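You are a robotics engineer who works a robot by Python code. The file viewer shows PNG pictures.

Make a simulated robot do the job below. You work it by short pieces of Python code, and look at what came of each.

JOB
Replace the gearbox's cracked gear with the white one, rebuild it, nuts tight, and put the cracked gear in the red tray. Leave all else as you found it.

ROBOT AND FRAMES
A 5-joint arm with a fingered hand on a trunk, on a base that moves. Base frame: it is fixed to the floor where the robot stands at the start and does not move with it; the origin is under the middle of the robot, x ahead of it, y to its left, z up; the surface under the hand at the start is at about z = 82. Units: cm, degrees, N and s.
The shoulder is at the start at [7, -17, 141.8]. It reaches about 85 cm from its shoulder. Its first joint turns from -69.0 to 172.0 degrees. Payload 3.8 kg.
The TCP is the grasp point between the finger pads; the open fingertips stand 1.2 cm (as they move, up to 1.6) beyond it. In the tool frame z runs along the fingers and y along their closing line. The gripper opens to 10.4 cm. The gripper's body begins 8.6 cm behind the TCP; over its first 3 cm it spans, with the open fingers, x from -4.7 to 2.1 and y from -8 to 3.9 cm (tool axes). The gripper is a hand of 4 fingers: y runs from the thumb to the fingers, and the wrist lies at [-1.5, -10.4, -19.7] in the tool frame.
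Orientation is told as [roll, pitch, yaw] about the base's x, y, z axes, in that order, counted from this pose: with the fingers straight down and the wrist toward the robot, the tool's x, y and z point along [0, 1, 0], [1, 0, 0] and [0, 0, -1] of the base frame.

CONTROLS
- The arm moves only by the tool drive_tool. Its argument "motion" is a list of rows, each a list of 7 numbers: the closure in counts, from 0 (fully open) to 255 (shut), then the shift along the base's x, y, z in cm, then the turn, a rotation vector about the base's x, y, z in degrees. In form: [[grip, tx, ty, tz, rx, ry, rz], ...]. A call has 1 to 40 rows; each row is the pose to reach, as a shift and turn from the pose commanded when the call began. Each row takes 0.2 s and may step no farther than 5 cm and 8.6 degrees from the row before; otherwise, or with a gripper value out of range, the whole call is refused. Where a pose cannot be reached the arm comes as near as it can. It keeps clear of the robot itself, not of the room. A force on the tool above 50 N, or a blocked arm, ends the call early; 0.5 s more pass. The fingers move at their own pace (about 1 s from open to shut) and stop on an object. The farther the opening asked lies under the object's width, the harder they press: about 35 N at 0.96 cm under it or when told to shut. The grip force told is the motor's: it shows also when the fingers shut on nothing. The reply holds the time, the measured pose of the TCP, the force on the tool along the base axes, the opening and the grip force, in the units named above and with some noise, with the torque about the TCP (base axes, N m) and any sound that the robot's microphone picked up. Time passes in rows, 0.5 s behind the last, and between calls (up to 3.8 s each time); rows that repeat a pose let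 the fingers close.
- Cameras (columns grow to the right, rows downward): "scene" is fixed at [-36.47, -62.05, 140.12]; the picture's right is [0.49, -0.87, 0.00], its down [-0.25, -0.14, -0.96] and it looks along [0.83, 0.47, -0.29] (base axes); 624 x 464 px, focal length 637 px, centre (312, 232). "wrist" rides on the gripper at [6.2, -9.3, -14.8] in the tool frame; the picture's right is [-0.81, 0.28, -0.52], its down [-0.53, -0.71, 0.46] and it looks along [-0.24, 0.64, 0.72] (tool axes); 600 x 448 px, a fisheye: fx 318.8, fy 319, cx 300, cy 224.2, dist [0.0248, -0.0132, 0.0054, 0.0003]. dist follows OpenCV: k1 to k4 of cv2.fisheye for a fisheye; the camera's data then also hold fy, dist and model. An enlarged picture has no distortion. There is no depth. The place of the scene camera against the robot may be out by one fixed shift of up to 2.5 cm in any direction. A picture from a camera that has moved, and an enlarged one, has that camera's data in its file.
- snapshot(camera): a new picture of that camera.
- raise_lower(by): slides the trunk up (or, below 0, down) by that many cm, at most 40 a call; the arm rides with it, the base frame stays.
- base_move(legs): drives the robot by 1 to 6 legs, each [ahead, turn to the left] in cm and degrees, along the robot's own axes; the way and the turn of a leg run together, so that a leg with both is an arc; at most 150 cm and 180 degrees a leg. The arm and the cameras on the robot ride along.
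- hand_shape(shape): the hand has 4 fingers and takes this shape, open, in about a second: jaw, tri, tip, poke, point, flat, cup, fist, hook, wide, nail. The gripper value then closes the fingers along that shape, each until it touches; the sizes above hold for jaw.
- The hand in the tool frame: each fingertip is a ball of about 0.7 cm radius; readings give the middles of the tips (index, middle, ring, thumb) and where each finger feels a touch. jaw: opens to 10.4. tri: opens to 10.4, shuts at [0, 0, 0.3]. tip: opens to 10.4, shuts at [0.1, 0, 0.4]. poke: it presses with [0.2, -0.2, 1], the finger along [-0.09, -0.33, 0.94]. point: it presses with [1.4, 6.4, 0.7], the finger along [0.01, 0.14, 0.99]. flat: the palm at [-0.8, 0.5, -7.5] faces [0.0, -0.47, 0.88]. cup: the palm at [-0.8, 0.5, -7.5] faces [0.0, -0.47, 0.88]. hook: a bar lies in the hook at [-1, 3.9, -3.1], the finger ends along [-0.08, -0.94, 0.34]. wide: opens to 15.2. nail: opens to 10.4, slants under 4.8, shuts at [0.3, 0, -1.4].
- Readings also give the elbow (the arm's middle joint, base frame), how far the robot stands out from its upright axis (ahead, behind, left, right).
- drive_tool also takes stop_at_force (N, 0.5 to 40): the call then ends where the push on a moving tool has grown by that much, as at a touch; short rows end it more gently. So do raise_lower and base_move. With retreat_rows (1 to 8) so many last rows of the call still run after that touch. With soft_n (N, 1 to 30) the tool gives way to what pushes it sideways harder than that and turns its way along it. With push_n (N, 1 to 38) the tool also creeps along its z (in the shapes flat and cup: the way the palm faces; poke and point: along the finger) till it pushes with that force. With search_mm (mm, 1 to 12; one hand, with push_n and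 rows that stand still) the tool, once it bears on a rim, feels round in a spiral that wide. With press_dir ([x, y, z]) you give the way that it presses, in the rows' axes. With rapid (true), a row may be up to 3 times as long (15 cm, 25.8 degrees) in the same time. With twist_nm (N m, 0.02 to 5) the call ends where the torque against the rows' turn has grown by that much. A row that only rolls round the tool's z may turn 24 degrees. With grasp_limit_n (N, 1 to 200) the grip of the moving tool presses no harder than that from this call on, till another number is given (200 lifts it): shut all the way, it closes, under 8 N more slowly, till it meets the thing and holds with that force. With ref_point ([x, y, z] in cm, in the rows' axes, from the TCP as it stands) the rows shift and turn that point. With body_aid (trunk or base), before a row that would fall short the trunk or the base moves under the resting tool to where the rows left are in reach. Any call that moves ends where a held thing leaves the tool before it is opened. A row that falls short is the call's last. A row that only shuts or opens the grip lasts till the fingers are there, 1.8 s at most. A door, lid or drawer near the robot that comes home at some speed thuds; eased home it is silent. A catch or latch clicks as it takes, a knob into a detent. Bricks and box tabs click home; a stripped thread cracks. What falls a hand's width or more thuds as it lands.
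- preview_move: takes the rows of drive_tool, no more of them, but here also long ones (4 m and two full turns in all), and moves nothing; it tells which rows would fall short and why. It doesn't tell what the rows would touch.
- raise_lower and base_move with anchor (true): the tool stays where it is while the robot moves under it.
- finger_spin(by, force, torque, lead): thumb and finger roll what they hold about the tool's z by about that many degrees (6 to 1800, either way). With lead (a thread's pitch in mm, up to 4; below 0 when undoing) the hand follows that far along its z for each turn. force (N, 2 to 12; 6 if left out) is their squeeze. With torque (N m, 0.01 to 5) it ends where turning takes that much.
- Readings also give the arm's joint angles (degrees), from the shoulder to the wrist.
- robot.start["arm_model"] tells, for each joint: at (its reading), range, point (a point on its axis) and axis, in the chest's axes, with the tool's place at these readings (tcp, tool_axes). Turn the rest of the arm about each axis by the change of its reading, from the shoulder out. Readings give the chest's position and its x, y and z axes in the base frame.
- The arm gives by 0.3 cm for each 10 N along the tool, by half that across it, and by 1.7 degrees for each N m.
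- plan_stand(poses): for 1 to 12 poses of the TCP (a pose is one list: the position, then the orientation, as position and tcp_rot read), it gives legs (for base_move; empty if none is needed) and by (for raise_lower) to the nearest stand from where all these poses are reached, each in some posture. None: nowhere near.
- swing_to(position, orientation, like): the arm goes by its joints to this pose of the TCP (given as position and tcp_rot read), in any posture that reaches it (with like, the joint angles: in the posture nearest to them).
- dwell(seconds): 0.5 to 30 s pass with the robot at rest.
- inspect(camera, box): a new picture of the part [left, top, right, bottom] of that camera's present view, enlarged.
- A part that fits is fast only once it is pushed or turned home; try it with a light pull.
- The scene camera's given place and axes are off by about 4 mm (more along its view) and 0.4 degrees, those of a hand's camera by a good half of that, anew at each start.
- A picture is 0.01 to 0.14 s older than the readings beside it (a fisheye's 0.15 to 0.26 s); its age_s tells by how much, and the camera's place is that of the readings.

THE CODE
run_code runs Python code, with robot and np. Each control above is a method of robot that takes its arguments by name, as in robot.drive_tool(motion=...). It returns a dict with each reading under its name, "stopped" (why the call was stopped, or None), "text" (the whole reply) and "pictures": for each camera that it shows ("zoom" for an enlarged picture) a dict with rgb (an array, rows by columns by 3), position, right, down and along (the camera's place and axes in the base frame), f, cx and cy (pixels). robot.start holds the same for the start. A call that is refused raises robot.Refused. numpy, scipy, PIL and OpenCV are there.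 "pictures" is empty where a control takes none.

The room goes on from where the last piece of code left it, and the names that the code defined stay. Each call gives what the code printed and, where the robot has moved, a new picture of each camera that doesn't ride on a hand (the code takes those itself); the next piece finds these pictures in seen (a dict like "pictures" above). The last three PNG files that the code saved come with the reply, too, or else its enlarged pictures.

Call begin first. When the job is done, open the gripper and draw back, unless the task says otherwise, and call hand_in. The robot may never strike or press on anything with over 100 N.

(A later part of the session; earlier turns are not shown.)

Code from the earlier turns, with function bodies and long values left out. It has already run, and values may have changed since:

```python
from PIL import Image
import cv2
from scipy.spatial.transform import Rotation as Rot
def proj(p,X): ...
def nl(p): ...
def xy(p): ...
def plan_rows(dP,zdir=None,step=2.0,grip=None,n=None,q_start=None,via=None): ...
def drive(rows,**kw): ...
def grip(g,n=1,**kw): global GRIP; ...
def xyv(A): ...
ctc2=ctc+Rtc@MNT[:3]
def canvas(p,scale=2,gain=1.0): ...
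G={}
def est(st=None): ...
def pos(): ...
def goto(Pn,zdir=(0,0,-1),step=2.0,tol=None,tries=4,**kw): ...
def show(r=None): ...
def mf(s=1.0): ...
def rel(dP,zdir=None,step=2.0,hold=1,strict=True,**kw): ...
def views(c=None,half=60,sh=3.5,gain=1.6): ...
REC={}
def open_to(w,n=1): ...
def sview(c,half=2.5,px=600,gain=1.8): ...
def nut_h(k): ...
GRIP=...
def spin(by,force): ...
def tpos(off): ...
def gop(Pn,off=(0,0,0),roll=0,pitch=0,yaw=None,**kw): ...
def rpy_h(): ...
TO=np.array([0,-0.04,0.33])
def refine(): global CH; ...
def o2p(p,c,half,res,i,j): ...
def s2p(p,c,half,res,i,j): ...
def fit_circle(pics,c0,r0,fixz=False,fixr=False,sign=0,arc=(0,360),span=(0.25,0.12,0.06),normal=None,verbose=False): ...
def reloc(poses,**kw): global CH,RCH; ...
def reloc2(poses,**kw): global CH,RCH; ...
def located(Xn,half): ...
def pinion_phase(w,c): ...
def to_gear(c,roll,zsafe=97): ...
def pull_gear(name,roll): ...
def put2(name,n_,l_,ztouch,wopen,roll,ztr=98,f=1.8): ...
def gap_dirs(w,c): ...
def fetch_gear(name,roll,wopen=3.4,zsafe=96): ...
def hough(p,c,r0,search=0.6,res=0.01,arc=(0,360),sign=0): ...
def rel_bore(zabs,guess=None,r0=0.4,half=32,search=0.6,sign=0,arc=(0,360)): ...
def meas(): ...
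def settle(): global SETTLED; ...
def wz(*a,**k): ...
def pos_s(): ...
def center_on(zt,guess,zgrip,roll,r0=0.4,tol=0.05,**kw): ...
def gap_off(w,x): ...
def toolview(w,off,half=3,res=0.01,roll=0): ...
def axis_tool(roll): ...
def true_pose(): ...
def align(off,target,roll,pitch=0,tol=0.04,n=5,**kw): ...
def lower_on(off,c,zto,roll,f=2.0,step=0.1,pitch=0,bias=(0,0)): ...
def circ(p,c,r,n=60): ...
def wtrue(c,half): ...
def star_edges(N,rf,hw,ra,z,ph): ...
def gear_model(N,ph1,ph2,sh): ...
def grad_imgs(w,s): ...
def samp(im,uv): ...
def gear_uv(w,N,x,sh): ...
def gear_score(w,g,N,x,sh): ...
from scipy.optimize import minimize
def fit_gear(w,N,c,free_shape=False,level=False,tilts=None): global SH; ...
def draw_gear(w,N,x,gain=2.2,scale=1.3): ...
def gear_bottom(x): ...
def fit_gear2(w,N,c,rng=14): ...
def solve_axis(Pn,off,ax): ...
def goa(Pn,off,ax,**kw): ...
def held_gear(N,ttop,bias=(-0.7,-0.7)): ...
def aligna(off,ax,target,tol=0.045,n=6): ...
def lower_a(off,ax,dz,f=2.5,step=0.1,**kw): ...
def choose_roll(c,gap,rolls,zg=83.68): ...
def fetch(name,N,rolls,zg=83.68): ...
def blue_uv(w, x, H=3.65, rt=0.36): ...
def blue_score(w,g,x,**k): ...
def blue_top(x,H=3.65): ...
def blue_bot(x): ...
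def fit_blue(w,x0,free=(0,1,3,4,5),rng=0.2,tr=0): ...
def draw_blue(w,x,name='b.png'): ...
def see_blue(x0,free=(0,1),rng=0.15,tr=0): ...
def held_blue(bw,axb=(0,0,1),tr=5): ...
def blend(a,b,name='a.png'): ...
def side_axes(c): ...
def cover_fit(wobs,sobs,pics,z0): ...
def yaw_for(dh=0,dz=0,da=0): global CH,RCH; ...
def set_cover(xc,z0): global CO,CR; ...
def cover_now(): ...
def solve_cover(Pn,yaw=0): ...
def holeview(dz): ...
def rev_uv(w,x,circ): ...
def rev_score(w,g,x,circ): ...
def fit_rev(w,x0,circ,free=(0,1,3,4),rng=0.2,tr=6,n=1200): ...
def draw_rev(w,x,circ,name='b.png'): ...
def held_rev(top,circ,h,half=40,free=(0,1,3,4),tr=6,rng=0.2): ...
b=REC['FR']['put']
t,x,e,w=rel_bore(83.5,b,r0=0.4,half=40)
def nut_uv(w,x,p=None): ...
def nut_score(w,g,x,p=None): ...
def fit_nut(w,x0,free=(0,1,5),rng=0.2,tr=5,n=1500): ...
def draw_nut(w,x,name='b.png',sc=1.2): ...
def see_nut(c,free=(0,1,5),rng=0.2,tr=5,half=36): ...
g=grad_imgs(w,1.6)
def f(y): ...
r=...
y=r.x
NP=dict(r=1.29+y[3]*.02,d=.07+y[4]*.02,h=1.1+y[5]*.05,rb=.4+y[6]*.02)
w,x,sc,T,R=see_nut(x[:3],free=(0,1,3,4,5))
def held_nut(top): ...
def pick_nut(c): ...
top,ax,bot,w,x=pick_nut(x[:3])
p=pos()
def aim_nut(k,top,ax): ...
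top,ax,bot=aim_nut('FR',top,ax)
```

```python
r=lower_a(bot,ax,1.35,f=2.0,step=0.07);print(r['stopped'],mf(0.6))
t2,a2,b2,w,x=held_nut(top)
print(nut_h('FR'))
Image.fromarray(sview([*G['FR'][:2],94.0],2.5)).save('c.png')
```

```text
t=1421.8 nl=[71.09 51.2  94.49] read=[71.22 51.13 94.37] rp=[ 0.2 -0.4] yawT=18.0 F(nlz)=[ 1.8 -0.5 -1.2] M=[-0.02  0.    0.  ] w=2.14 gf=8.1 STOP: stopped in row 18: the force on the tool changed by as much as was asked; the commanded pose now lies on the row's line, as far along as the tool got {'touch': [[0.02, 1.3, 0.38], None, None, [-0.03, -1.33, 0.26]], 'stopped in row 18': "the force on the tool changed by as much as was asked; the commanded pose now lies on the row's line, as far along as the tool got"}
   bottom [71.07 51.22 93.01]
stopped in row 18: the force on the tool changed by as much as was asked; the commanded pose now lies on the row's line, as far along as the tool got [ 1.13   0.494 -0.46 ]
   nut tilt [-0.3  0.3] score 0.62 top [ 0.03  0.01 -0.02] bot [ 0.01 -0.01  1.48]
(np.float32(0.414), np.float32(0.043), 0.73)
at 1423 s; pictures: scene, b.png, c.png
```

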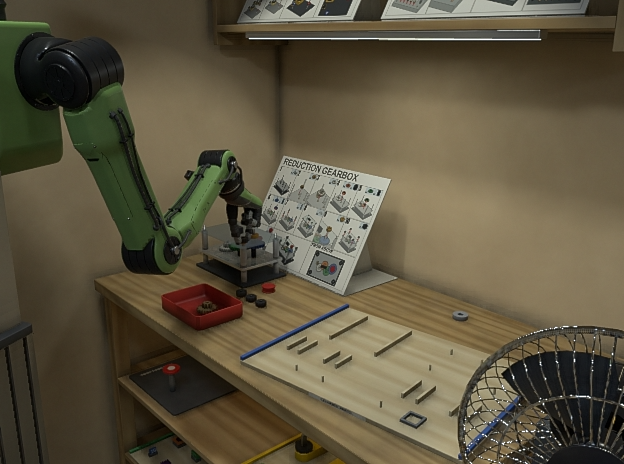

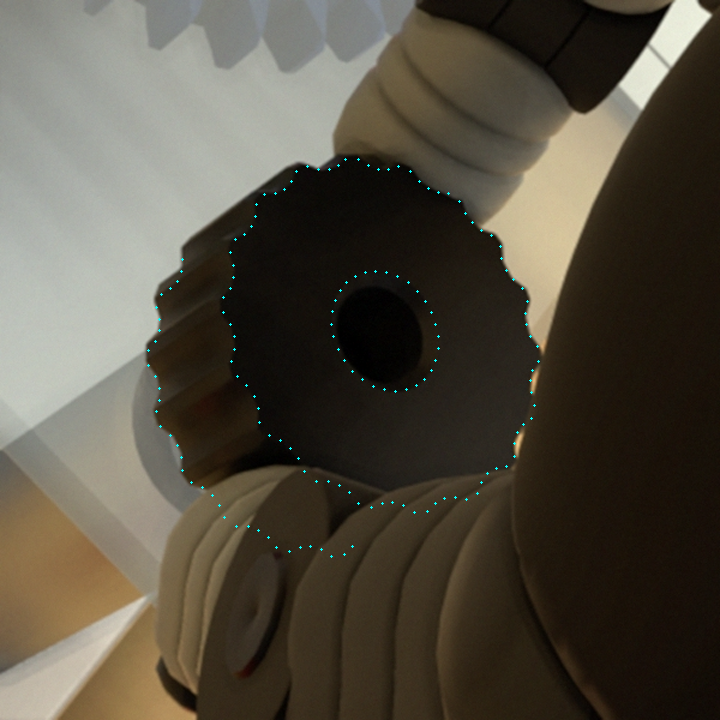

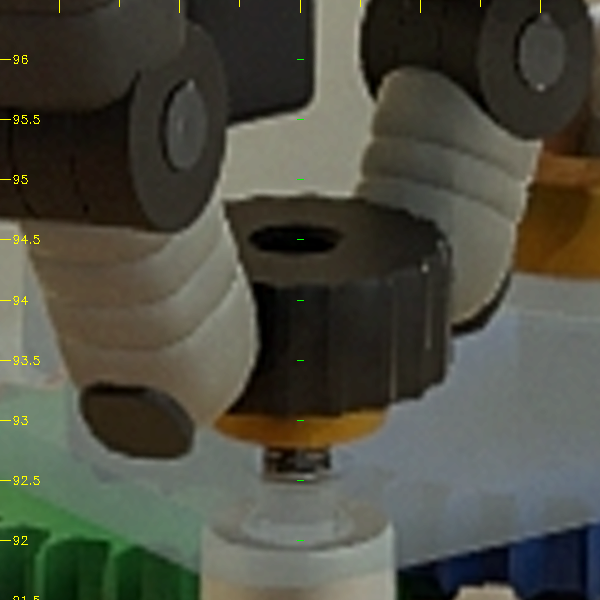

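```python
def recentre(k,z,h):
    for i in range(3):
        w,x,sc,T,R=see_nut(np.r_[G[k][:2],94.1+h]);d=np.r_[x[:2],z]-pos()
        if np.abs(d[:2]).max()<0.06 and abs(d[2])<0.1: break
        goto([x[0],x[1],z],step=0.2)
    print('   centred',d.round(2),round(sc,2),'phase',round(x[5]%20,1));return x
open_to(3.2,2);print(nut_h('FR'))
x=recentre('FR',94.3,0.41)
r=spin(360,7);print(r['text']);print(nut_h('FR'))
Image.fromarray(sview([*G['FR'][:2],94.0],2.5)).save('c.png')
```

```text
(np.float32(0.41), np.float32(-0.012), 0.83)
   centred [-0.02  0.05  0.1 ] 0.68 phase 10.1
   spin 360 7 -> 359.0 9 None  pos [71.05 51.13 94.2 ] w 2.98
time_s: 1447.7
position: [84.07, 24.46, 94.16]
tcp_rot: [0.0, -0.3, -1.2]
force: [0.1, -0.3, 0.2]
mean force: [1.16, -0.41, 0.1]
ft_torque: [0.03, 0.01, -0.01]
grip_width: 2.98
gripper_force: 0.0
shape: tip
fingertips: [[0.46, 2.01, 0.42], [-0.84, -0.27, -5.05], [-2.56, -0.58, -5.93], [-0.51, -2.17, 0.31]]
joint angles: [11.9, 6.2, 0.0, 107.2, 0.0, -82.3, 10.0]
elbow: [47.46, 19.25, 102.8]
trunk travel left (down, up): [-80.4, 13.6]
robot x, y, heading: [27.97, 36.95, 7.7]
stands out: [58.5, 27.2, 30.9, 30.9]
chest position: [27.99, 37.0, 135.14]
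chest axes: [[0.9899, 0.1416, 0.0], [-0.1416, 0.9899, 0.0002], [0.0001, -0.0002, 1.0]]
fingers rolled: 359.0
strokes: 9
(np.float32(0.271), np.float32(-0.009), 0.82)
at 1448 s; pictures: scene, c.png
```

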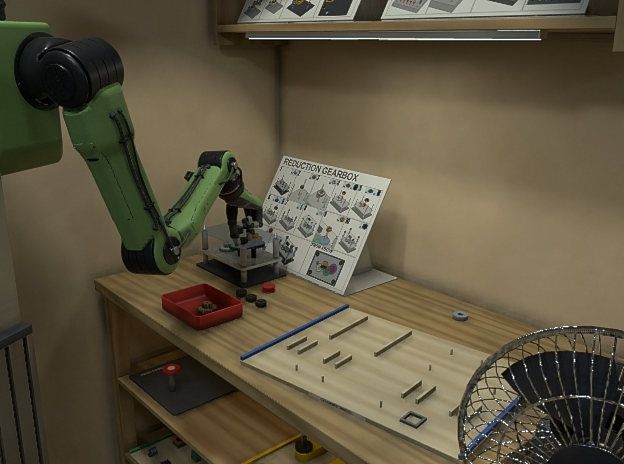

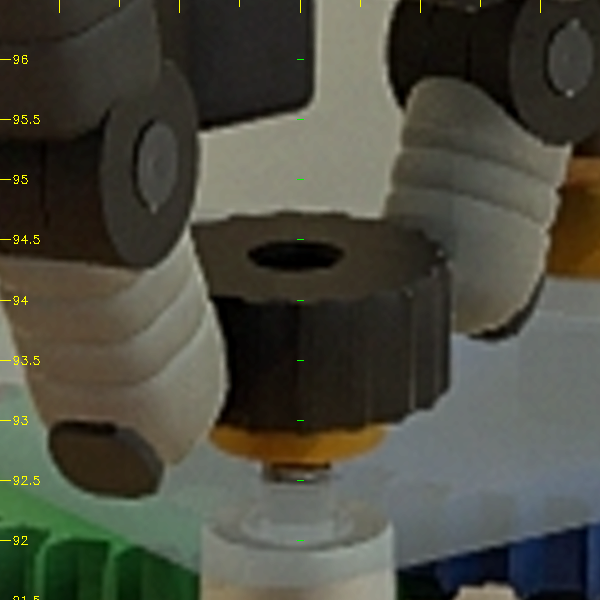

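```python
r=spin(360,7);print(nut_h('FR'))
x=recentre('FR',94.05,0.13)
r=spin(360,7);print(r['text'][-200:]);print(nut_h('FR'))
x=recentre('FR',94.03,0.0)
Image.fromarray(sview([*G['FR'][:2],94.0],2.5)).save('c.png')
```

```text
spin 360 7 -> 360.0 9 None  pos [71.05 51.13 94.2 ] w 2.88
(np.float32(0.128), np.float32(-0.016), 0.83)
   centred [-0.    0.04  0.02] 0.67 phase 18.0
   spin 360 7 -> 336.0 9 it turns too hard, or the strokes slip, at about 0.17 N m  pos [70.98 51.16 94.05] w 3.1
28.0, 36.97, 135.08]
chest axes: [[0.99, 0.1413, 0.0], [-0.1413, 0.99, 0.0001], [0.0, -0.0001, 1.0]]
fingers rolled: 336.0
strokes: 9
stopped: it turns too hard, or the strokes slip, at about 0.17 N m
(np.float32(0.013), np.float32(-0.016), 0.86)
   centred [ 0.04  0.02 -0.02] 0.7 phase 10.2
at 1492 s; pictures: scene, c.png
```

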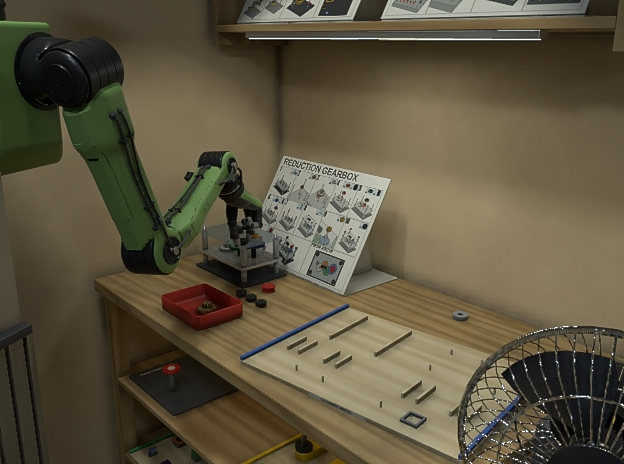

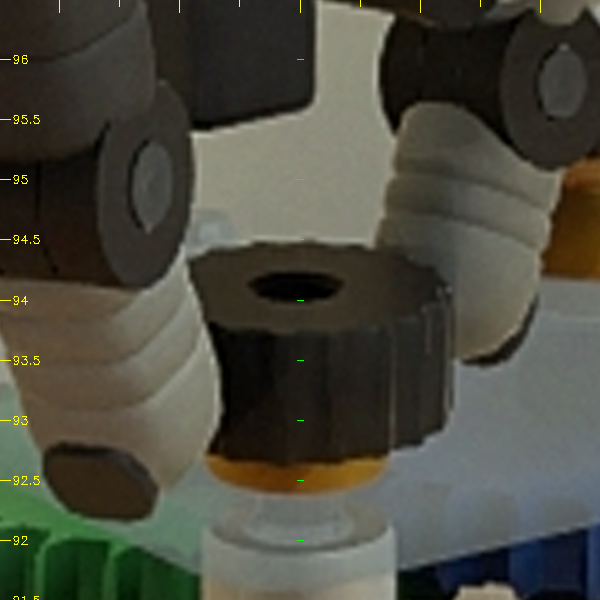

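```python
PH={'FR':[round(x[5]%20,1)]}
def leave(k):
    open_to(3.8,1);p=pos();goto([p[0],p[1],96.5],step=0.6,stop_at_force=4);goto([p[0],p[1],98.6],step=1.2)
def to_table(k):
    b=REC[k]['put']
    if pos()[1]>60: goto([73,58,98.6],step=2.5)
    goto([70.5,max(b[1],42),98.5],step=2.5);goto([b[0]+0.5,b[1],92],step=2.5);gop([b[0],b[1],85.2],TO,roll=0,step=1.5,tol=0.08);show()
def to_stud(k):
    p=pos();goto([p[0]+0.5,p[1],92],step=2);goto([70.5,max(p[1],42),98.6],step=2)
    if G[k][1]>60: goto([73,58,98.6],step=2.2)
    goto([*G[k][:2],98.3],step=2.2);show()
leave('FR');to_table('BL')
top,ax,bot,w,x=pick_nut(REC['BL']['put'])
to_stud('BL')
top,ax,bot=aim_nut('BL',top,ax)
Image.fromarray(sview([*G['BL'][:2],94.5],2.5)).save('c.png')
```

```text
t=1499.0 nl=[66.55 41.97 85.53] read=[66.54 41.97 85.57] rp=[ 0.  -0.3] yawT=8.4 F(nlz)=[ 1.2  0.6 -0.5] M=[-0.01  0.03  0.01] w=3.78 gf=0.1  
   nut at [66.39 41.81 83.5   0.    0.    4.69] 0.64
   rel [ 0.079 -0.047] 0.6 [66.35 41.81 83.03]
   rel [0.004 0.041] 0.62 [66.41 41.76 83.01]
t=1505.7 nl=[66.59 41.82 83.41] read=[66.55 41.86 83.37] rp=[-0.1  0.2] yawT=8.9 F(nlz)=[-0.1 -0.6  0.3] M=[ 0.02 -0.   -0.04] w=2.28 gf=7.9  {'mean force': [0.12, 0.03, 0.21], 'touch': [[-0.02, 1.2, 0.42], None, None, [0.02, -1.4, 0.34]]}
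t=1509.4 nl=[66.6  41.75 87.97] read=[66.63 41.7  87.93] rp=[-0.  -0.2] yawT=6.7 F(nlz)=[ 0.8  0.3 -0.9] M=[-0.01  0.01 -0.02] w=2.12 gf=8.3  {'touch': [[0.02, 1.15, 0.4], None, None, [0.12, -1.41, 0.25]]}
   nut tilt [ 0.4 -0.4] score 0.57 top [ 0.08 -0.02 -0.09] bot [ 0.09 -0.02  1.41]
t=1516.6 nl=[80.83 68.89 98.4 ] read=[80.83 68.84 98.38] rp=[ 0.3 -0.1] yawT=36.3 F(nlz)=[ 0.1 -0.1 -0.7] M=[ 0.03 -0.01  0.02] w=2.06 gf=7.9  {'touch': [[0.03, 1.21, 0.36], None, None, [0.0, -1.29, 0.25]]}
   nut tilt [-0.1 -0.3] score 0.62 top [-0.01  0.01 -0.09] bot [-0.02  0.01  1.41]
   err [ 0.016  0.074 -0.031] fk-map [ 0.093 -0.001  0.046]
   err [-0.051  0.038 -0.014] fk-map [0.076 0.014 0.041]
   err [-0.024 -0.035 -0.066] fk-map [ 0.047 -0.061 -0.053]
t=1521.7 nl=[80.95 68.74 95.55] read=[80.83 68.8  95.69] rp=[0.4 0. ] yawT=35.7 F(nlz)=[ 0.1 -0.1 -0.3] M=[-0.   -0.02  0.04] w=2.14 gf=8.1  {'mean force': [0.07, 0.2, 0.04], 'touch': [[0.01, 1.35, 0.37], None, None, [0.03, -1.24, 0.34]]}
at 1522 s; pictures: scene, b.png, c.png
```

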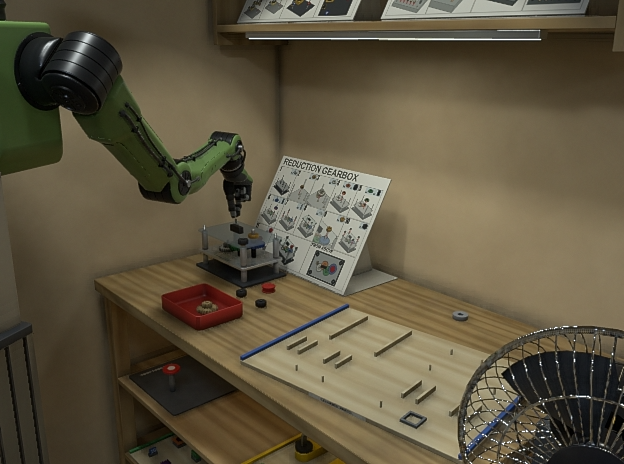

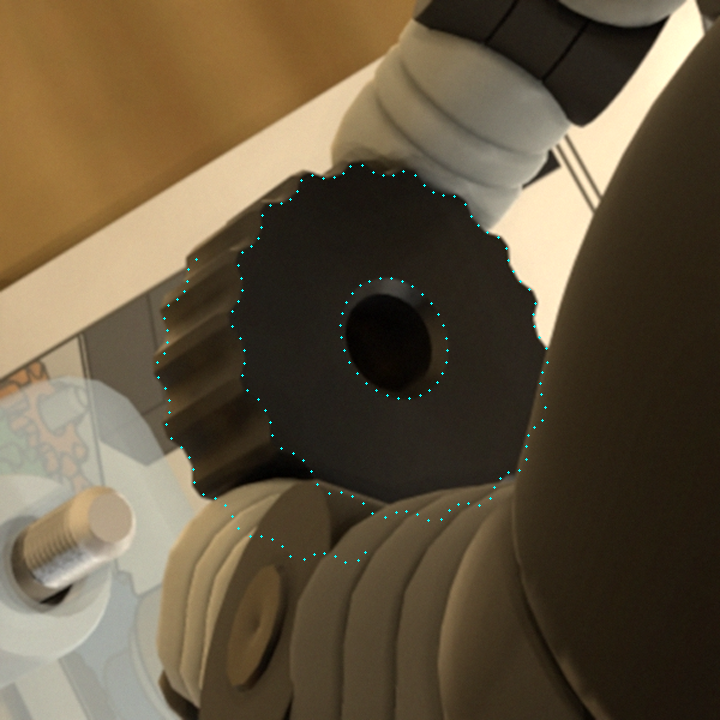

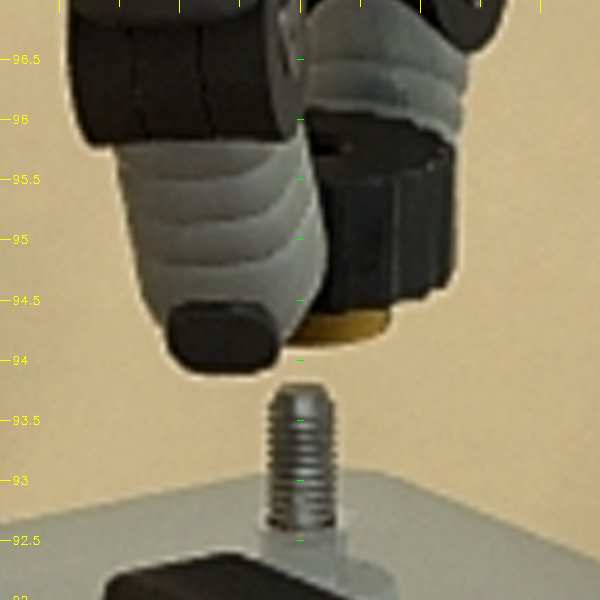

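```python
def set_nut(k,top,ax,bot):
    r=lower_a(bot,ax,tpos(bot)[2]-92.85,f=2.0,step=0.07);print(r['stopped'],mf(0.6))
    t2,a2,b2,w,x=held_nut(top);ok=tpos(bot)[2]<93.25 and np.hypot(*x[3:5])<3.5 and np.linalg.norm(t2-top)<0.2
    print('ok',ok,nut_h(k));return ok
def run_down(k):
    open_to(3.2,2);print(nut_h(k));x=recentre(k,94.3,0.41);ims=[sview([*G[k][:2],94.0],2,360)]
    for z,h in ((94.2,0.27),(94.08,0.13),(94.03,0.0),(94.03,0)):
        r=spin(360,7);print(nut_h(k));ims.append(sview([*G[k][:2],94.0],2,360));x=recentre(k,z,h)
        if r['stopped']: break
    Image.fromarray(np.hstack(ims)).save('c.png');PH[k]=[round(x[5]%20,1)]
if set_nut('BL',top,ax,bot): run_down('BL')
else: Image.fromarray(sview([*G['BL'][:2],94.5],2.5)).save('c.png')
```

```text
t=1524.7 nl=[80.91 68.76 94.87] read=[80.91 68.74 94.84] rp=[0.3 0. ] yawT=35.8 F(nlz)=[1.2 0.8 0.7] M=[-0.02 -0.02 -0.02] w=2.18 gf=7.9 STOP: stopped in row 12: the force on the tool changed by as much as was asked; the commanded pose now lies on the row's line, as far along as the tool got {'touch': [[0.03, 1.37, 0.39], None, None, [-0.08, -1.29, 0.17]], 'stopped in row 12': "the force on the tool changed by as much as was asked; the commanded pose now lies on the row's line, as far along as the tool got"}
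   bottom [80.89 68.78 93.46]
stopped in row 12: the force on the tool changed by as much as was asked; the commanded pose now lies on the row's line, as far along as the tool got [0.835 0.518 1.07 ]
   nut tilt [-0.6 -0.8] score 0.63 top [ 0.01  0.02 -0.09] bot [-0.02  0.03  1.41]
ok False (np.float32(1.264), np.float32(0.317), 0.28)
at 1526 s; pictures: scene, b.png, c.png
```

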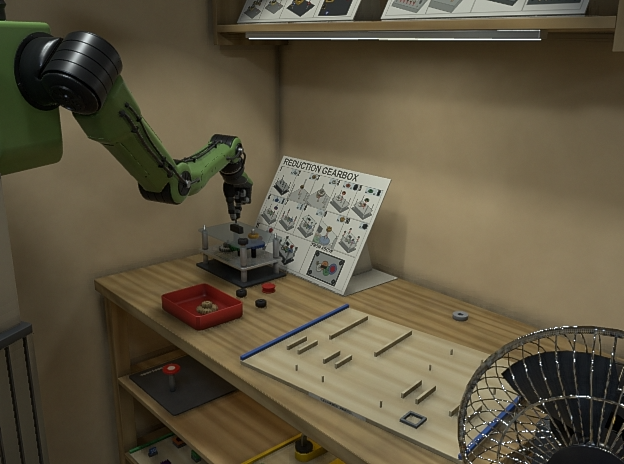

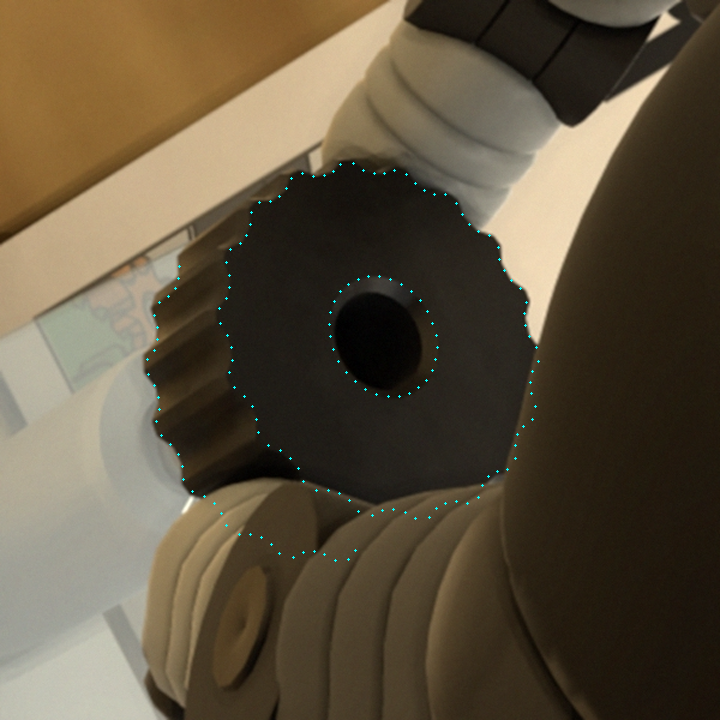

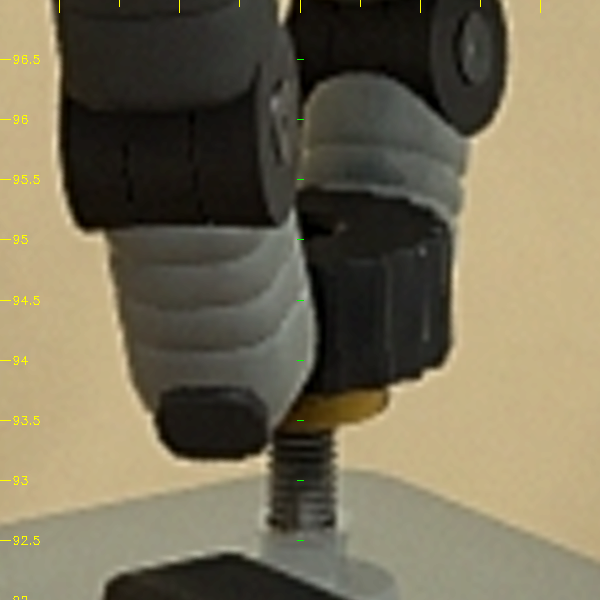

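```python
def ease(bot,ax,target=92.88,n=4):
    for i in range(n):
        if tpos(bot)[2]<93.12: break
        F=mf(0.6);print('   F',F.round(2))
        d=np.r_[np.clip(F[:2]*0.06,-.08,.08),0];rel(d,None,0.1) if False else drive([[float(GRIP),d[0],d[1],0,0,0,0]])
        r=lower_a(bot,ax,tpos(bot)[2]-target,f=2.0,step=0.06)
```

```text
at 1526 s; pictures: none, as the robot has not moved
```

```python
def ease(bot,ax,target=92.88,n=3):
    for i in range(n):
        if tpos(bot)[2]<93.12: break
        F=mf(0.8);print('   F',F.round(2))
        d=xy(np.r_[np.clip(F[:2]*0.06,-.08,.08),0]);dz=tpos(bot)[2]-target;m=max(3,int(dz/0.06))
        rows=plan_rows(d,n=1);drive(rows)
        r=drive(plan_rows([0,0,-dz],n=m),stop_at_force=2.0);show();print('   bottom',tpos(bot).round(2))
ease(bot,ax);print(mf(0.6))
t2,a2,b2,w,x=held_nut(top)
Image.fromarray(sview([*G['BL'][:2],94.5],2.5)).save('c.png')
```

```text
F [0.93 0.31 0.83]
t=1529.5 nl=[80.92 68.81 94.28] read=[80.98 68.71 94.27] rp=[0.3 0. ] yawT=35.8 F(nlz)=[ 0.8  0.6 -1.2] M=[ 0.01 -0.01  0.01] w=2.09 gf=7.8 STOP: stopped in row 9: the force on the tool changed by as much as was asked; the commanded pose now lies on the row's line, as far along as the tool got {'touch': [[-0.01, 1.38, 0.35], None, None, [0.0, -1.27, 0.31]], 'stopped in row 9': "the force on the tool changed by as much as was asked; the commanded pose now lies on the row's line, as far along as the tool got"}
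   bottom [80.91 68.84 92.87]
[ 1.032  0.651 -0.79 ]
   nut tilt [-0.3 -0.2] score 0.65 top [-0.02  0.03 -0.09] bot [-0.04  0.03  1.41]
at 1531 s; pictures: scene, b.png, c.png
```

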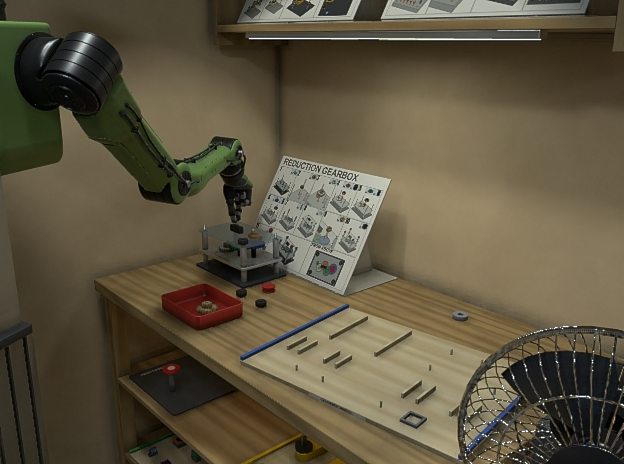

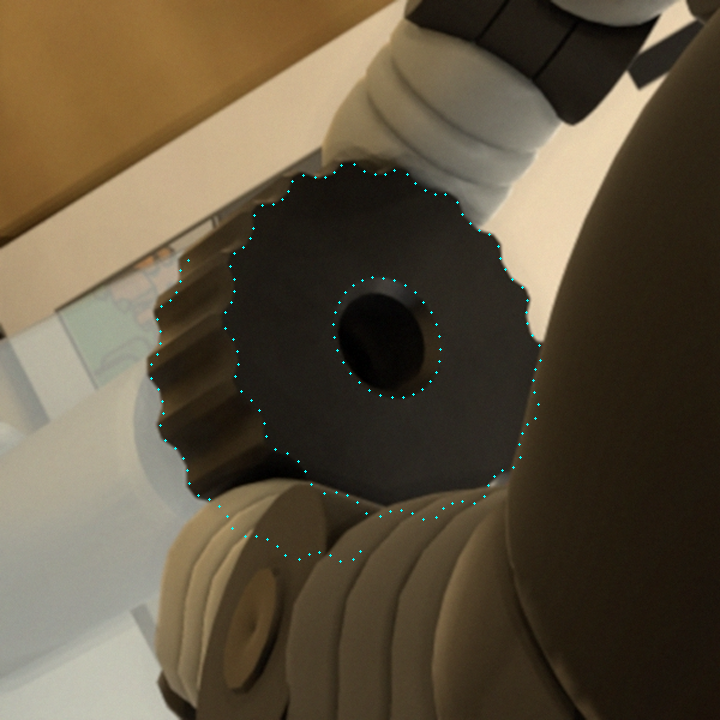

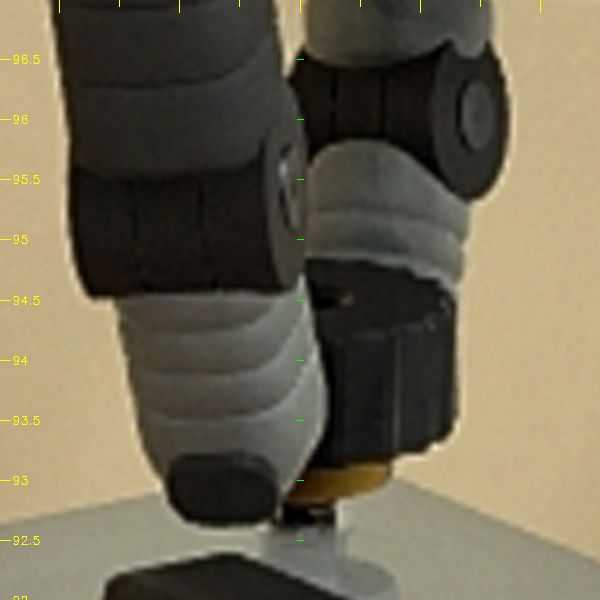

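```python
run_down('BL')
```

```text
(np.float32(0.39), np.float32(0.362), 0.33)
   centred [ 0.07 -0.01 -0.05] 0.71 phase 10.3
   spin 360 7 -> 362.0 10 None  pos [80.94 68.85 94.21] w 2.76
(np.float32(0.558), np.float32(0.018), 0.28)
   centred [ 0.04 -0.01  0.1 ] 0.65 phase 3.0
   spin 360 7 -> 362.0 10 None  pos [80.96 68.79 94.28] w 2.68
(np.float32(0.411), np.float32(-0.111), 0.26)
   centred [ 0.    0.   -0.04] 0.67 phase 11.3
   spin 360 7 -> 318.0 8 it turns too hard, or the strokes slip, at about 0.19 N m  pos [80.9  68.8  94.08] w 2.94
(None, None, 0)
   centred [-0.01 -0.01  0.06] 0.71 phase 8.9
at 1608 s; pictures: scene, c.png
```

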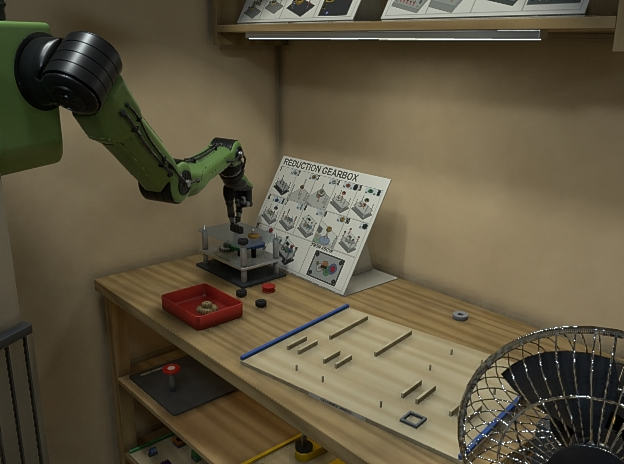

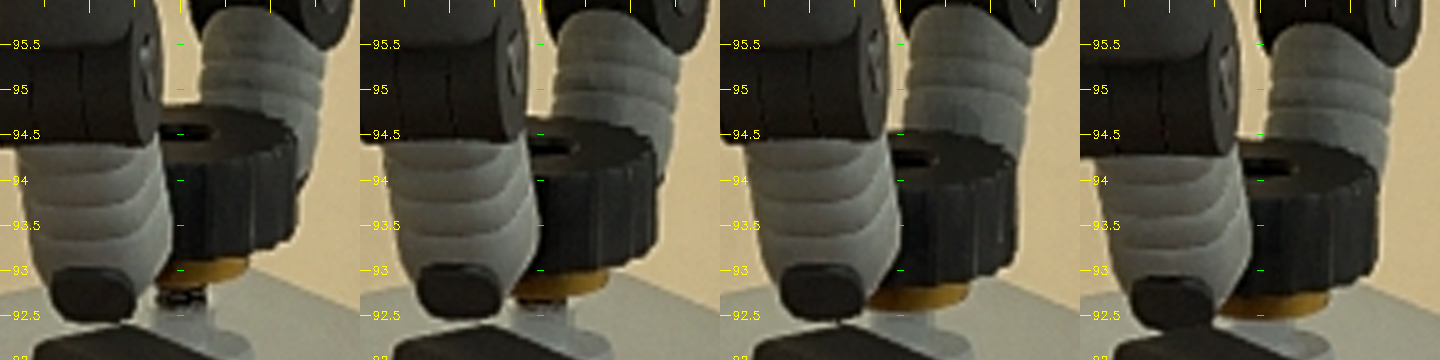

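```python
def set_nut(k,top,ax,bot):
    r=lower_a(bot,ax,tpos(bot)[2]-92.88,f=2.0,step=0.07);ease(bot,ax);print(mf(0.6))
    t2,a2,b2,w,x=held_nut(top);ok=tpos(bot)[2]<93.15 and np.hypot(*x[3:5])<3.0 and np.linalg.norm(t2-top)<0.2
    print('ok',ok,nut_h(k));return ok
leave('BL');to_table('BR');print('BL h',nut_h('BL'),'FR h',nut_h('FR'))
top,ax,bot,w,x=pick_nut(REC['BR']['put'])
to_stud('BR')
top,ax,bot=aim_nut('BR',top,ax)
if set_nut('BR',top,ax,bot): run_down('BR')
else: Image.fromarray(sview([*G['BR'][:2],94.5],2.5)).save('c.png')
```

```text
t=1617.0 nl=[66.41 37.94 85.48] read=[66.5  37.93 85.5 ] rp=[-0.1  0.1] yawT=1.5 F(nlz)=[-0.5 -0.5 -0.6] M=[ 0.   -0.03  0.02] w=3.81 gf=0.0  
BL h (np.float32(0.15), np.float32(0.094), 0.25) FR h (np.float32(-0.08), np.float32(0.319), 0.39)
   nut at [66.37 37.89 83.5   0.    0.    3.48] 0.66
   rel [-0.098 -0.057] 0.62 [66.36 37.92 83.07]
   rel [0.039 0.014] 0.64 [66.27 37.85 83.09]
t=1625.0 nl=[66.31 37.85 83.42] read=[66.37 37.82 83.43] rp=[0. 0.] yawT=2.7 F(nlz)=[ 0.5 -0.3  1.2] M=[-0.    0.03 -0.01] w=2.08 gf=8.3  {'mean force': [0.09, 0.05, 0.13], 'touch': [[0.02, 1.21, 0.38], None, None, [0.15, -1.42, 0.29]]}
t=1628.3 nl=[66.3  37.85 87.88] read=[66.28 37.82 87.94] rp=[-0.2  0.2] yawT=-0.4 F(nlz)=[-0.4  0.1  0.1] M=[-0.02  0.    0.02] w=1.96 gf=7.7  {'touch': [[0.1, 1.24, 0.4], None, None, [0.06, -1.36, 0.29]]}
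   nut tilt [-0.4  2.6] score 0.57 top [ 0.06 -0.15 -0.08] bot [ 0.05 -0.21  1.42]
t=1633.4 nl=[81.05 51.22 98.35] read=[81.03 51.16 98.32] rp=[-0.  -0.1] yawT=11.3 F(nlz)=[-0.3 -0.7 -0.9] M=[0.02 0.03 0.  ] w=2.04 gf=8.2  {'touch': [[0.1, 1.21, 0.38], None, None, [0.13, -1.39, 0.38]]}
   nut tilt [0.2 1.6] score 0.63 top [ 0.1  -0.16 -0.08] bot [ 0.12 -0.21  1.42]
   err [ 0.021 -0.028 -0.06 ] fk-map [ 0.006 -0.019  0.024]
t=1636.0 nl=[81.15 51.17 95.64] read=[81.15 51.09 95.71] rp=[-0.1 -1.8] yawT=12.4 F(nlz)=[-0.3  0.1 -1. ] M=[ 0.01  0.   -0.02] w=2.04 gf=7.7  {'mean force': [-0.04, -0.07, -0.37], 'touch': [[0.06, 1.21, 0.37], None, None, [0.04, -1.36, 0.28]]}
t=1640.0 nl=[81.23 51.15 94.43] read=[81.18 51.2  94.43] rp=[-0.4 -2. ] yawT=13.1 F(nlz)=[ 0.3  0.2 -0.7] M=[-0.    0.03  0.  ] w=1.9 gf=7.9 STOP: stopped in row 18: the force on the tool changed by as much as was asked; the commanded pose now lies on the row's line, as far along as the tool got {'touch': [[0.03, 1.12, 0.43], None, None, [0.09, -1.51, 0.3]], 'stopped in row 18': "the force on the tool changed by as much as was asked; the commanded pose now lies on the row's line, as far along as the tool got"}
   bottom [81.05 51.2  93.01]
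[-0.224  0.663 -1.09 ]
   nut tilt [0.7 0. ] score 0.59 top [ 0.08 -0.2  -0.08] bot [ 0.11 -0.25  1.42]
ok True (np.float32(0.42), np.float32(0.005), 0.6)
(np.float32(0.428), np.float32(-0.004), 0.56)
   centred [ 0.09 -0.01 -0.06] 0.7 phase 13.5
   spin 360 7 -> 358.0 9 None  pos [81.12 51.18 94.29] w 2.69
(np.float32(0.3), np.float32(-0.024), 0.58)
   centred [-0.04  0.05 -0.09] 0.68 phase 14.1
   spin 360 7 -> 359.0 9 None  pos [81.12 51.18 94.29] w 2.58
(np.float32(0.152), np.float32(0.001), 0.58)
   centred [ 0.02 -0.01 -0.02] 0.67 phase 1.1
   spin 360 7 -> 345.0 10 it turns too hard, or the strokes slip, at about 0.17 N m  pos [81.05 51.19 93.99] w 2.96
(np.float32(0.039), np.float32(-0.006), 0.56)
   centred [-0.11  0.01 -0.02] 0.7 phase 7.1
at 1717 s; pictures: scene, b.png, c.png
```

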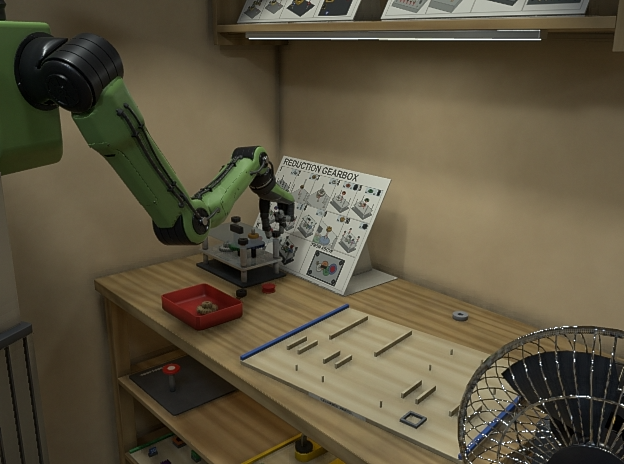

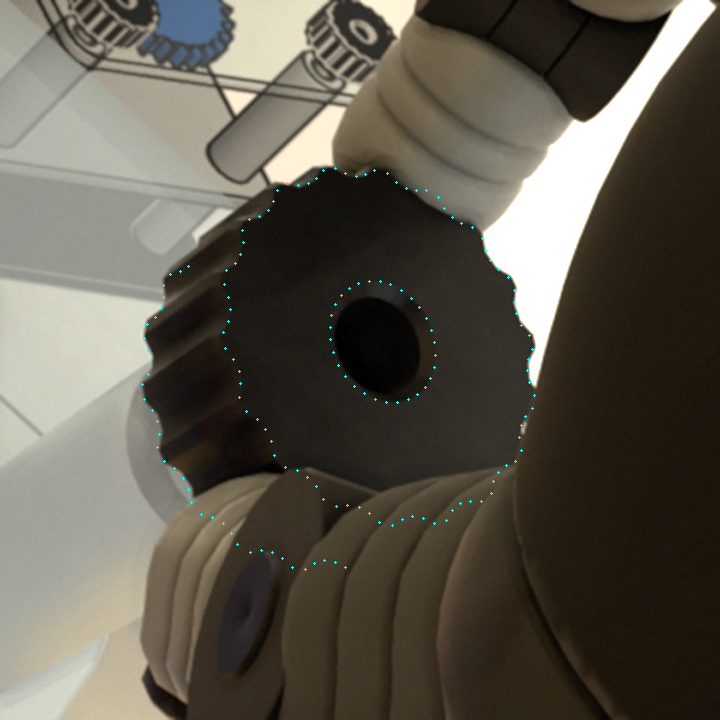

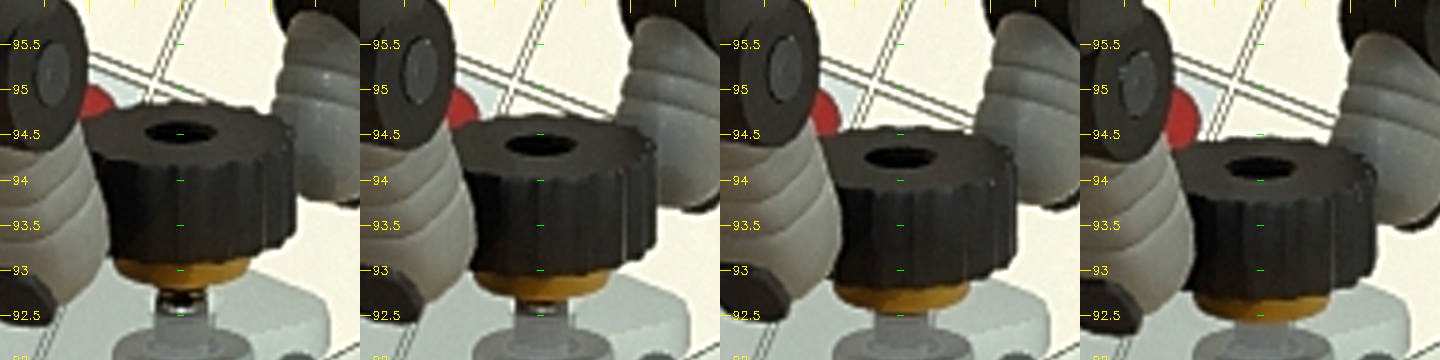

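```python
leave('BR');to_table('FL')
top,ax,bot,w,x=pick_nut(REC['FL']['put'])
to_stud('FL')
top,ax,bot=aim_nut('FL',top,ax)
if set_nut('FL',top,ax,bot): run_down('FL')
else: Image.fromarray(sview([*G['FL'][:2],94.5],2.5)).save('c.png')
```

```text
t=1724.3 nl=[66.54 45.94 85.51] read=[66.68 45.9  85.49] rp=[0.1 0.4] yawT=14.3 F(nlz)=[ 0.3 -0.2  0.9] M=[0.01 0.05 0.01] w=3.81 gf=0.0  
   nut at [66.45 45.72 83.5   0.    0.   12.68] 0.63
   rel [ 0.031 -0.012] 0.63 [66.47 45.78 83.09]
t=1732.5 nl=[66.43 45.75 83.35] read=[66.51 45.73 83.26] rp=[0.  0.1] yawT=15.0 F(nlz)=[-0.7 -0.4  0.7] M=[-0.01 -0.04 -0.01] w=2.3 gf=7.4  {'mean force': [0.21, -0.11, 0.01], 'touch': [[0.0, 1.35, 0.44], None, None, [-0.01, -1.33, 0.29]]}
t=1735.8 nl=[66.35 45.79 87.95] read=[66.46 45.76 87.82] rp=[-0.  -0.1] yawT=13.9 F(nlz)=[-0.2 -1.1 -0.6] M=[0.02 0.01 0.  ] w=2.34 gf=8.2  {'touch': [[0.07, 1.34, 0.39], None, None, [0.13, -1.29, 0.3]]}
   nut tilt [ 0.4 -0.1] score 0.6 top [ 0.    0.02 -0.15] bot [0.01 0.03 1.35]
t=1741.9 nl=[70.98 68.76 98.18] read=[70.96 68.82 98.37] rp=[ 0.1 -0.1] yawT=46.4 F(nlz)=[-0.3 -0.  -0.2] M=[-0.   -0.02  0.  ] w=2.34 gf=8.2  {'touch': [[-0.07, 1.29, 0.48], None, None, [0.06, -1.24, 0.25]]}
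   nut tilt [0.6 1. ] score 0.61 top [-0.01  0.03 -0.15] bot [0.01 0.02 1.35]
   err [ 0.014 -0.021 -0.198] fk-map [ 0.014 -0.007 -0.002]
t=1744.6 nl=[70.89 68.76 95.68] read=[70.91 68.81 95.64] rp=[-0.8 -0. ] yawT=47.5 F(nlz)=[ 0.6 -1.   0.2] M=[-0.01 -0.01 -0.03] w=2.18 gf=7.9  {'mean force': [0.31, 0.0, -0.22], 'touch': [[0.03, 1.27, 0.4], None, None, [-0.04, -1.34, 0.28]]}
t=1749.5 nl=[70.98 68.74 94.38] read=[70.83 68.73 94.33] rp=[-1.  -0.4] yawT=47.1 F(nlz)=[ 1.   0.1 -1.5] M=[-0.03 -0.01  0.01] w=2.21 gf=7.9 STOP: stopped in row 21: the force on the tool changed by as much as was asked; the commanded pose now lies on the row's line, as far along as the tool got {'touch': [[0.0, 1.24, 0.46], None, None, [0.09, -1.34, 0.33]], 'stopped in row 21': "the force on the tool changed by as much as was asked; the commanded pose now lies on the row's line, as far along as the tool got"}
   bottom [71.01 68.75 93.02]
[ 0.378  0.462 -1.13 ]
   nut tilt [-0.4  0.1] score 0.61 top [-0.01  0.02 -0.15] bot [0.01 0.   1.35]
ok True (np.float32(1.371), np.float32(-0.341), 0.28)
(None, None, 0)
   centred [-0.01  0.01 -0.06] 0.71 phase 1.5
   spin 360 7 -> 362.0 10 None  pos [70.86 68.78 94.35] w 2.7
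(None, None, 0)
   centred [0.05 0.01 0.01] 0.67 phase 2.3
   spin 360 7 -> 359.0 9 None  pos [70.94 68.74 94.19] w 2.64
(None, None, 0)
   centred [ 0.09 -0.01  0.05] 0.65 phase 9.2
   spin 360 7 -> 333.0 9 it turns too hard, or the strokes slip, at about 0.19 N m  pos [70.93 68.76 94.03] w 3.08
(None, None, 0)
   centred [-0.04 -0.01 -0.  ] 0.69 phase 14.8
at 1823 s; pictures: scene, b.png, c.png
```

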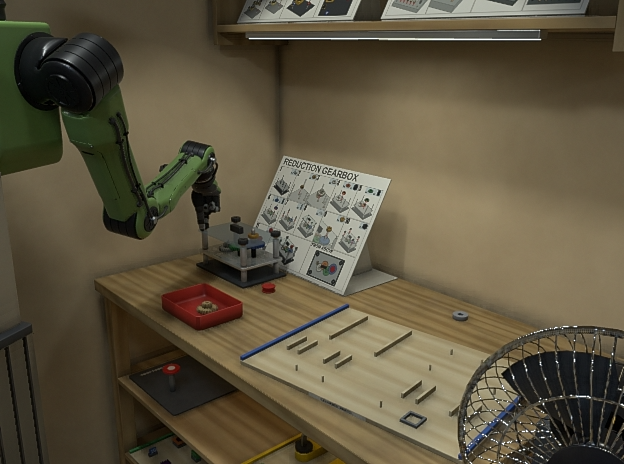

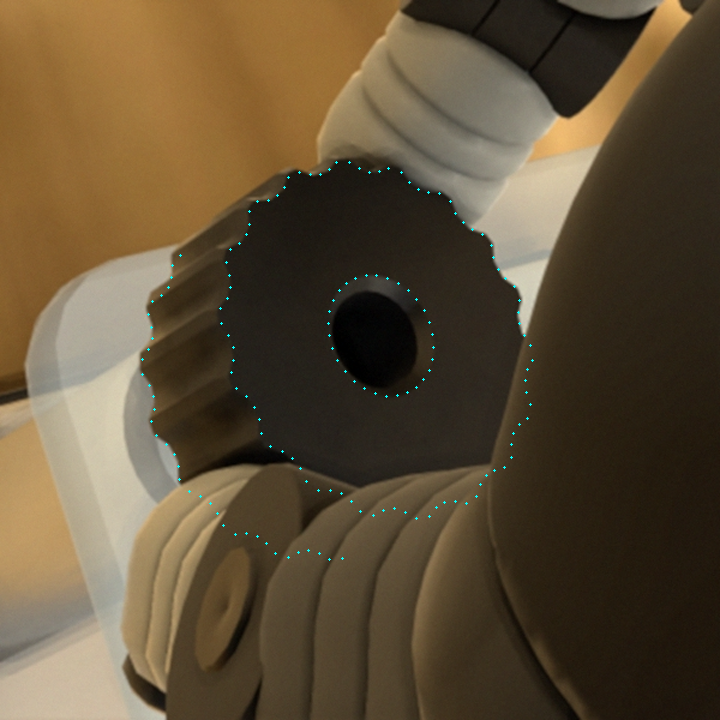

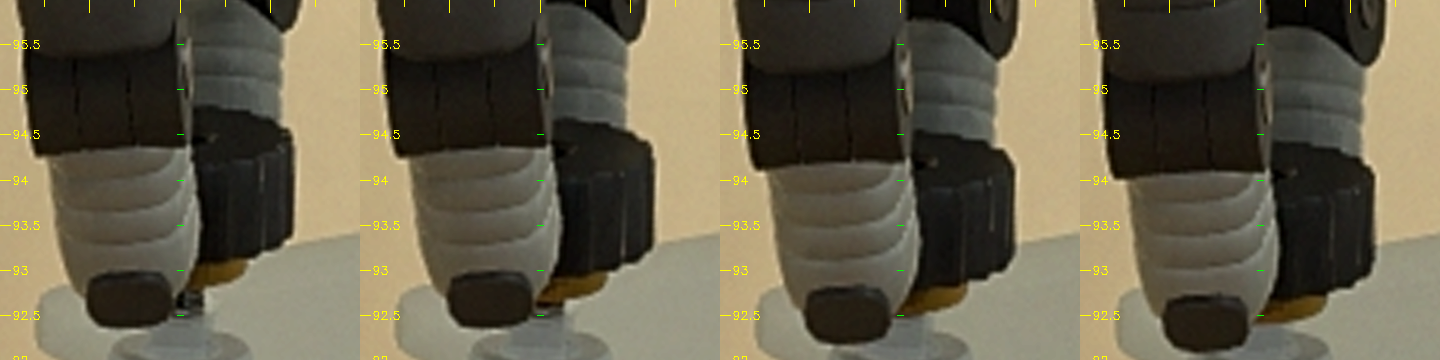

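```python
def phase(k,n=2):
    o=[]
    for i in range(n):
        w,x,sc,T,R=see_nut(np.r_[G[k][:2],94.1]);o.append(x[5])
        if i<n-1: mf(0.5)
    return round(np.degrees(np.angle(np.mean(np.exp(1j*np.radians(np.array(o)*18)))))/18%20,2)
print(phase('FL'))
for i in range(3):
    r=spin(15,12);print(r['mean force'],r['ft_torque'],phase('FL'))
```

```text
14.78
   spin 15 12 -> 15.0 3 None  pos [70.93 68.76 94.03] w 2.73
[1.15, 0.15, 0.12] [-0.02, 0.02, -0.01] 14.19
   spin 15 12 -> 13.0 2 None  pos [70.93 68.76 94.03] w 2.76
[0.59, 0.28, 0.13] [0.01, 0.0, 0.04] 13.81
   spin 15 12 -> 16.0 3 None  pos [70.93 68.76 94.03] w 3.02
[0.07, 0.23, 0.04] [0.01, 0.0, 0.02] 13.16
at 1855 s; pictures: scene, 1948_zoom.png, 1951_zoom.png, 1954_zoom.png
```

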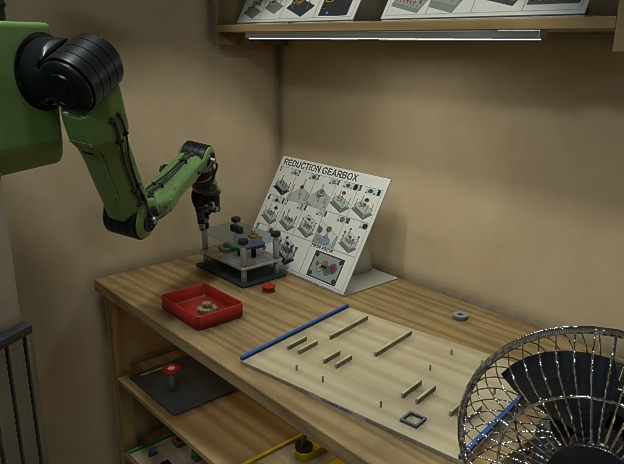

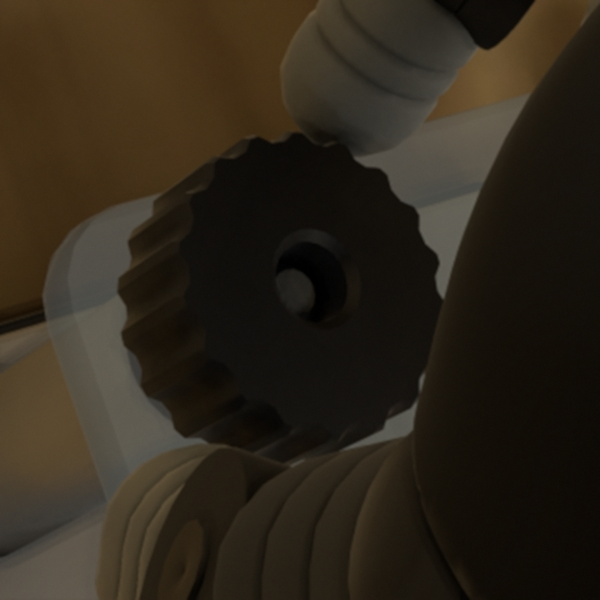

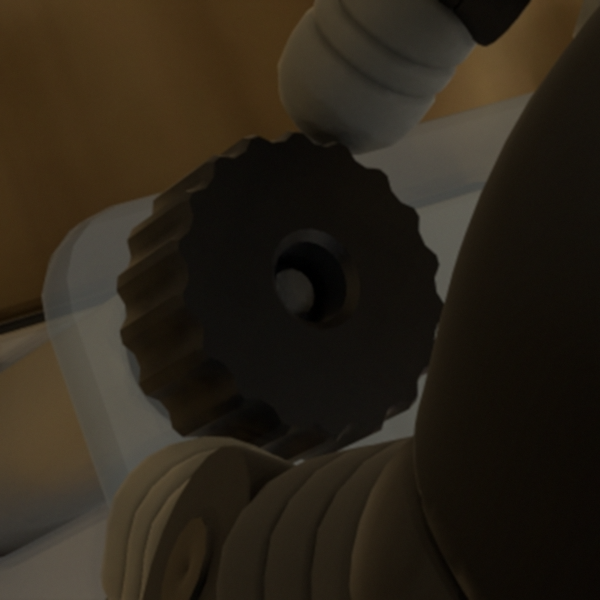

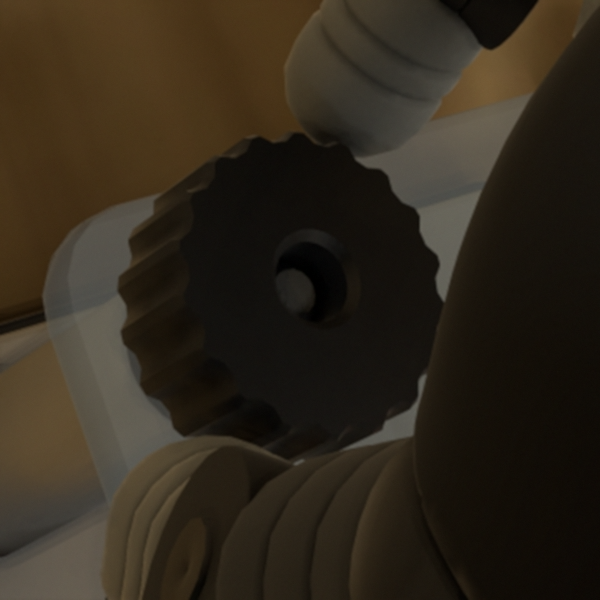

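```python
for i in range(3):
    r=spin(120,12);print(r['mean force'],r['ft_torque'],phase('FL'))
Image.fromarray(sview([*G['FL'][:2],94],2.5)).save('c.png')
```

```text
spin 120 12 -> 42.0 2 it turns too hard, or the strokes slip, at about 0.26 N m  pos [70.93 68.76 94.03] w 3.45
[0.68, 0.17, 0.25] [0.02, 0.02, 0.02] 12.77
   spin 120 12 -> 42.0 2 it turns too hard, or the strokes slip, at about 0.25 N m  pos [70.93 68.76 94.03] w 3.33
[-0.34, -0.15, -0.05] [-0.01, 0.01, 0.0] 12.27
   spin 120 12 -> 47.0 2 it turns too hard, or the strokes slip, at about 0.27 N m  pos [70.93 68.76 94.03] w 3.1
[-0.66, -0.54, 0.04] [0.01, 0.03, 0.01] 12.04
at 1882 s; pictures: scene, c.png
```

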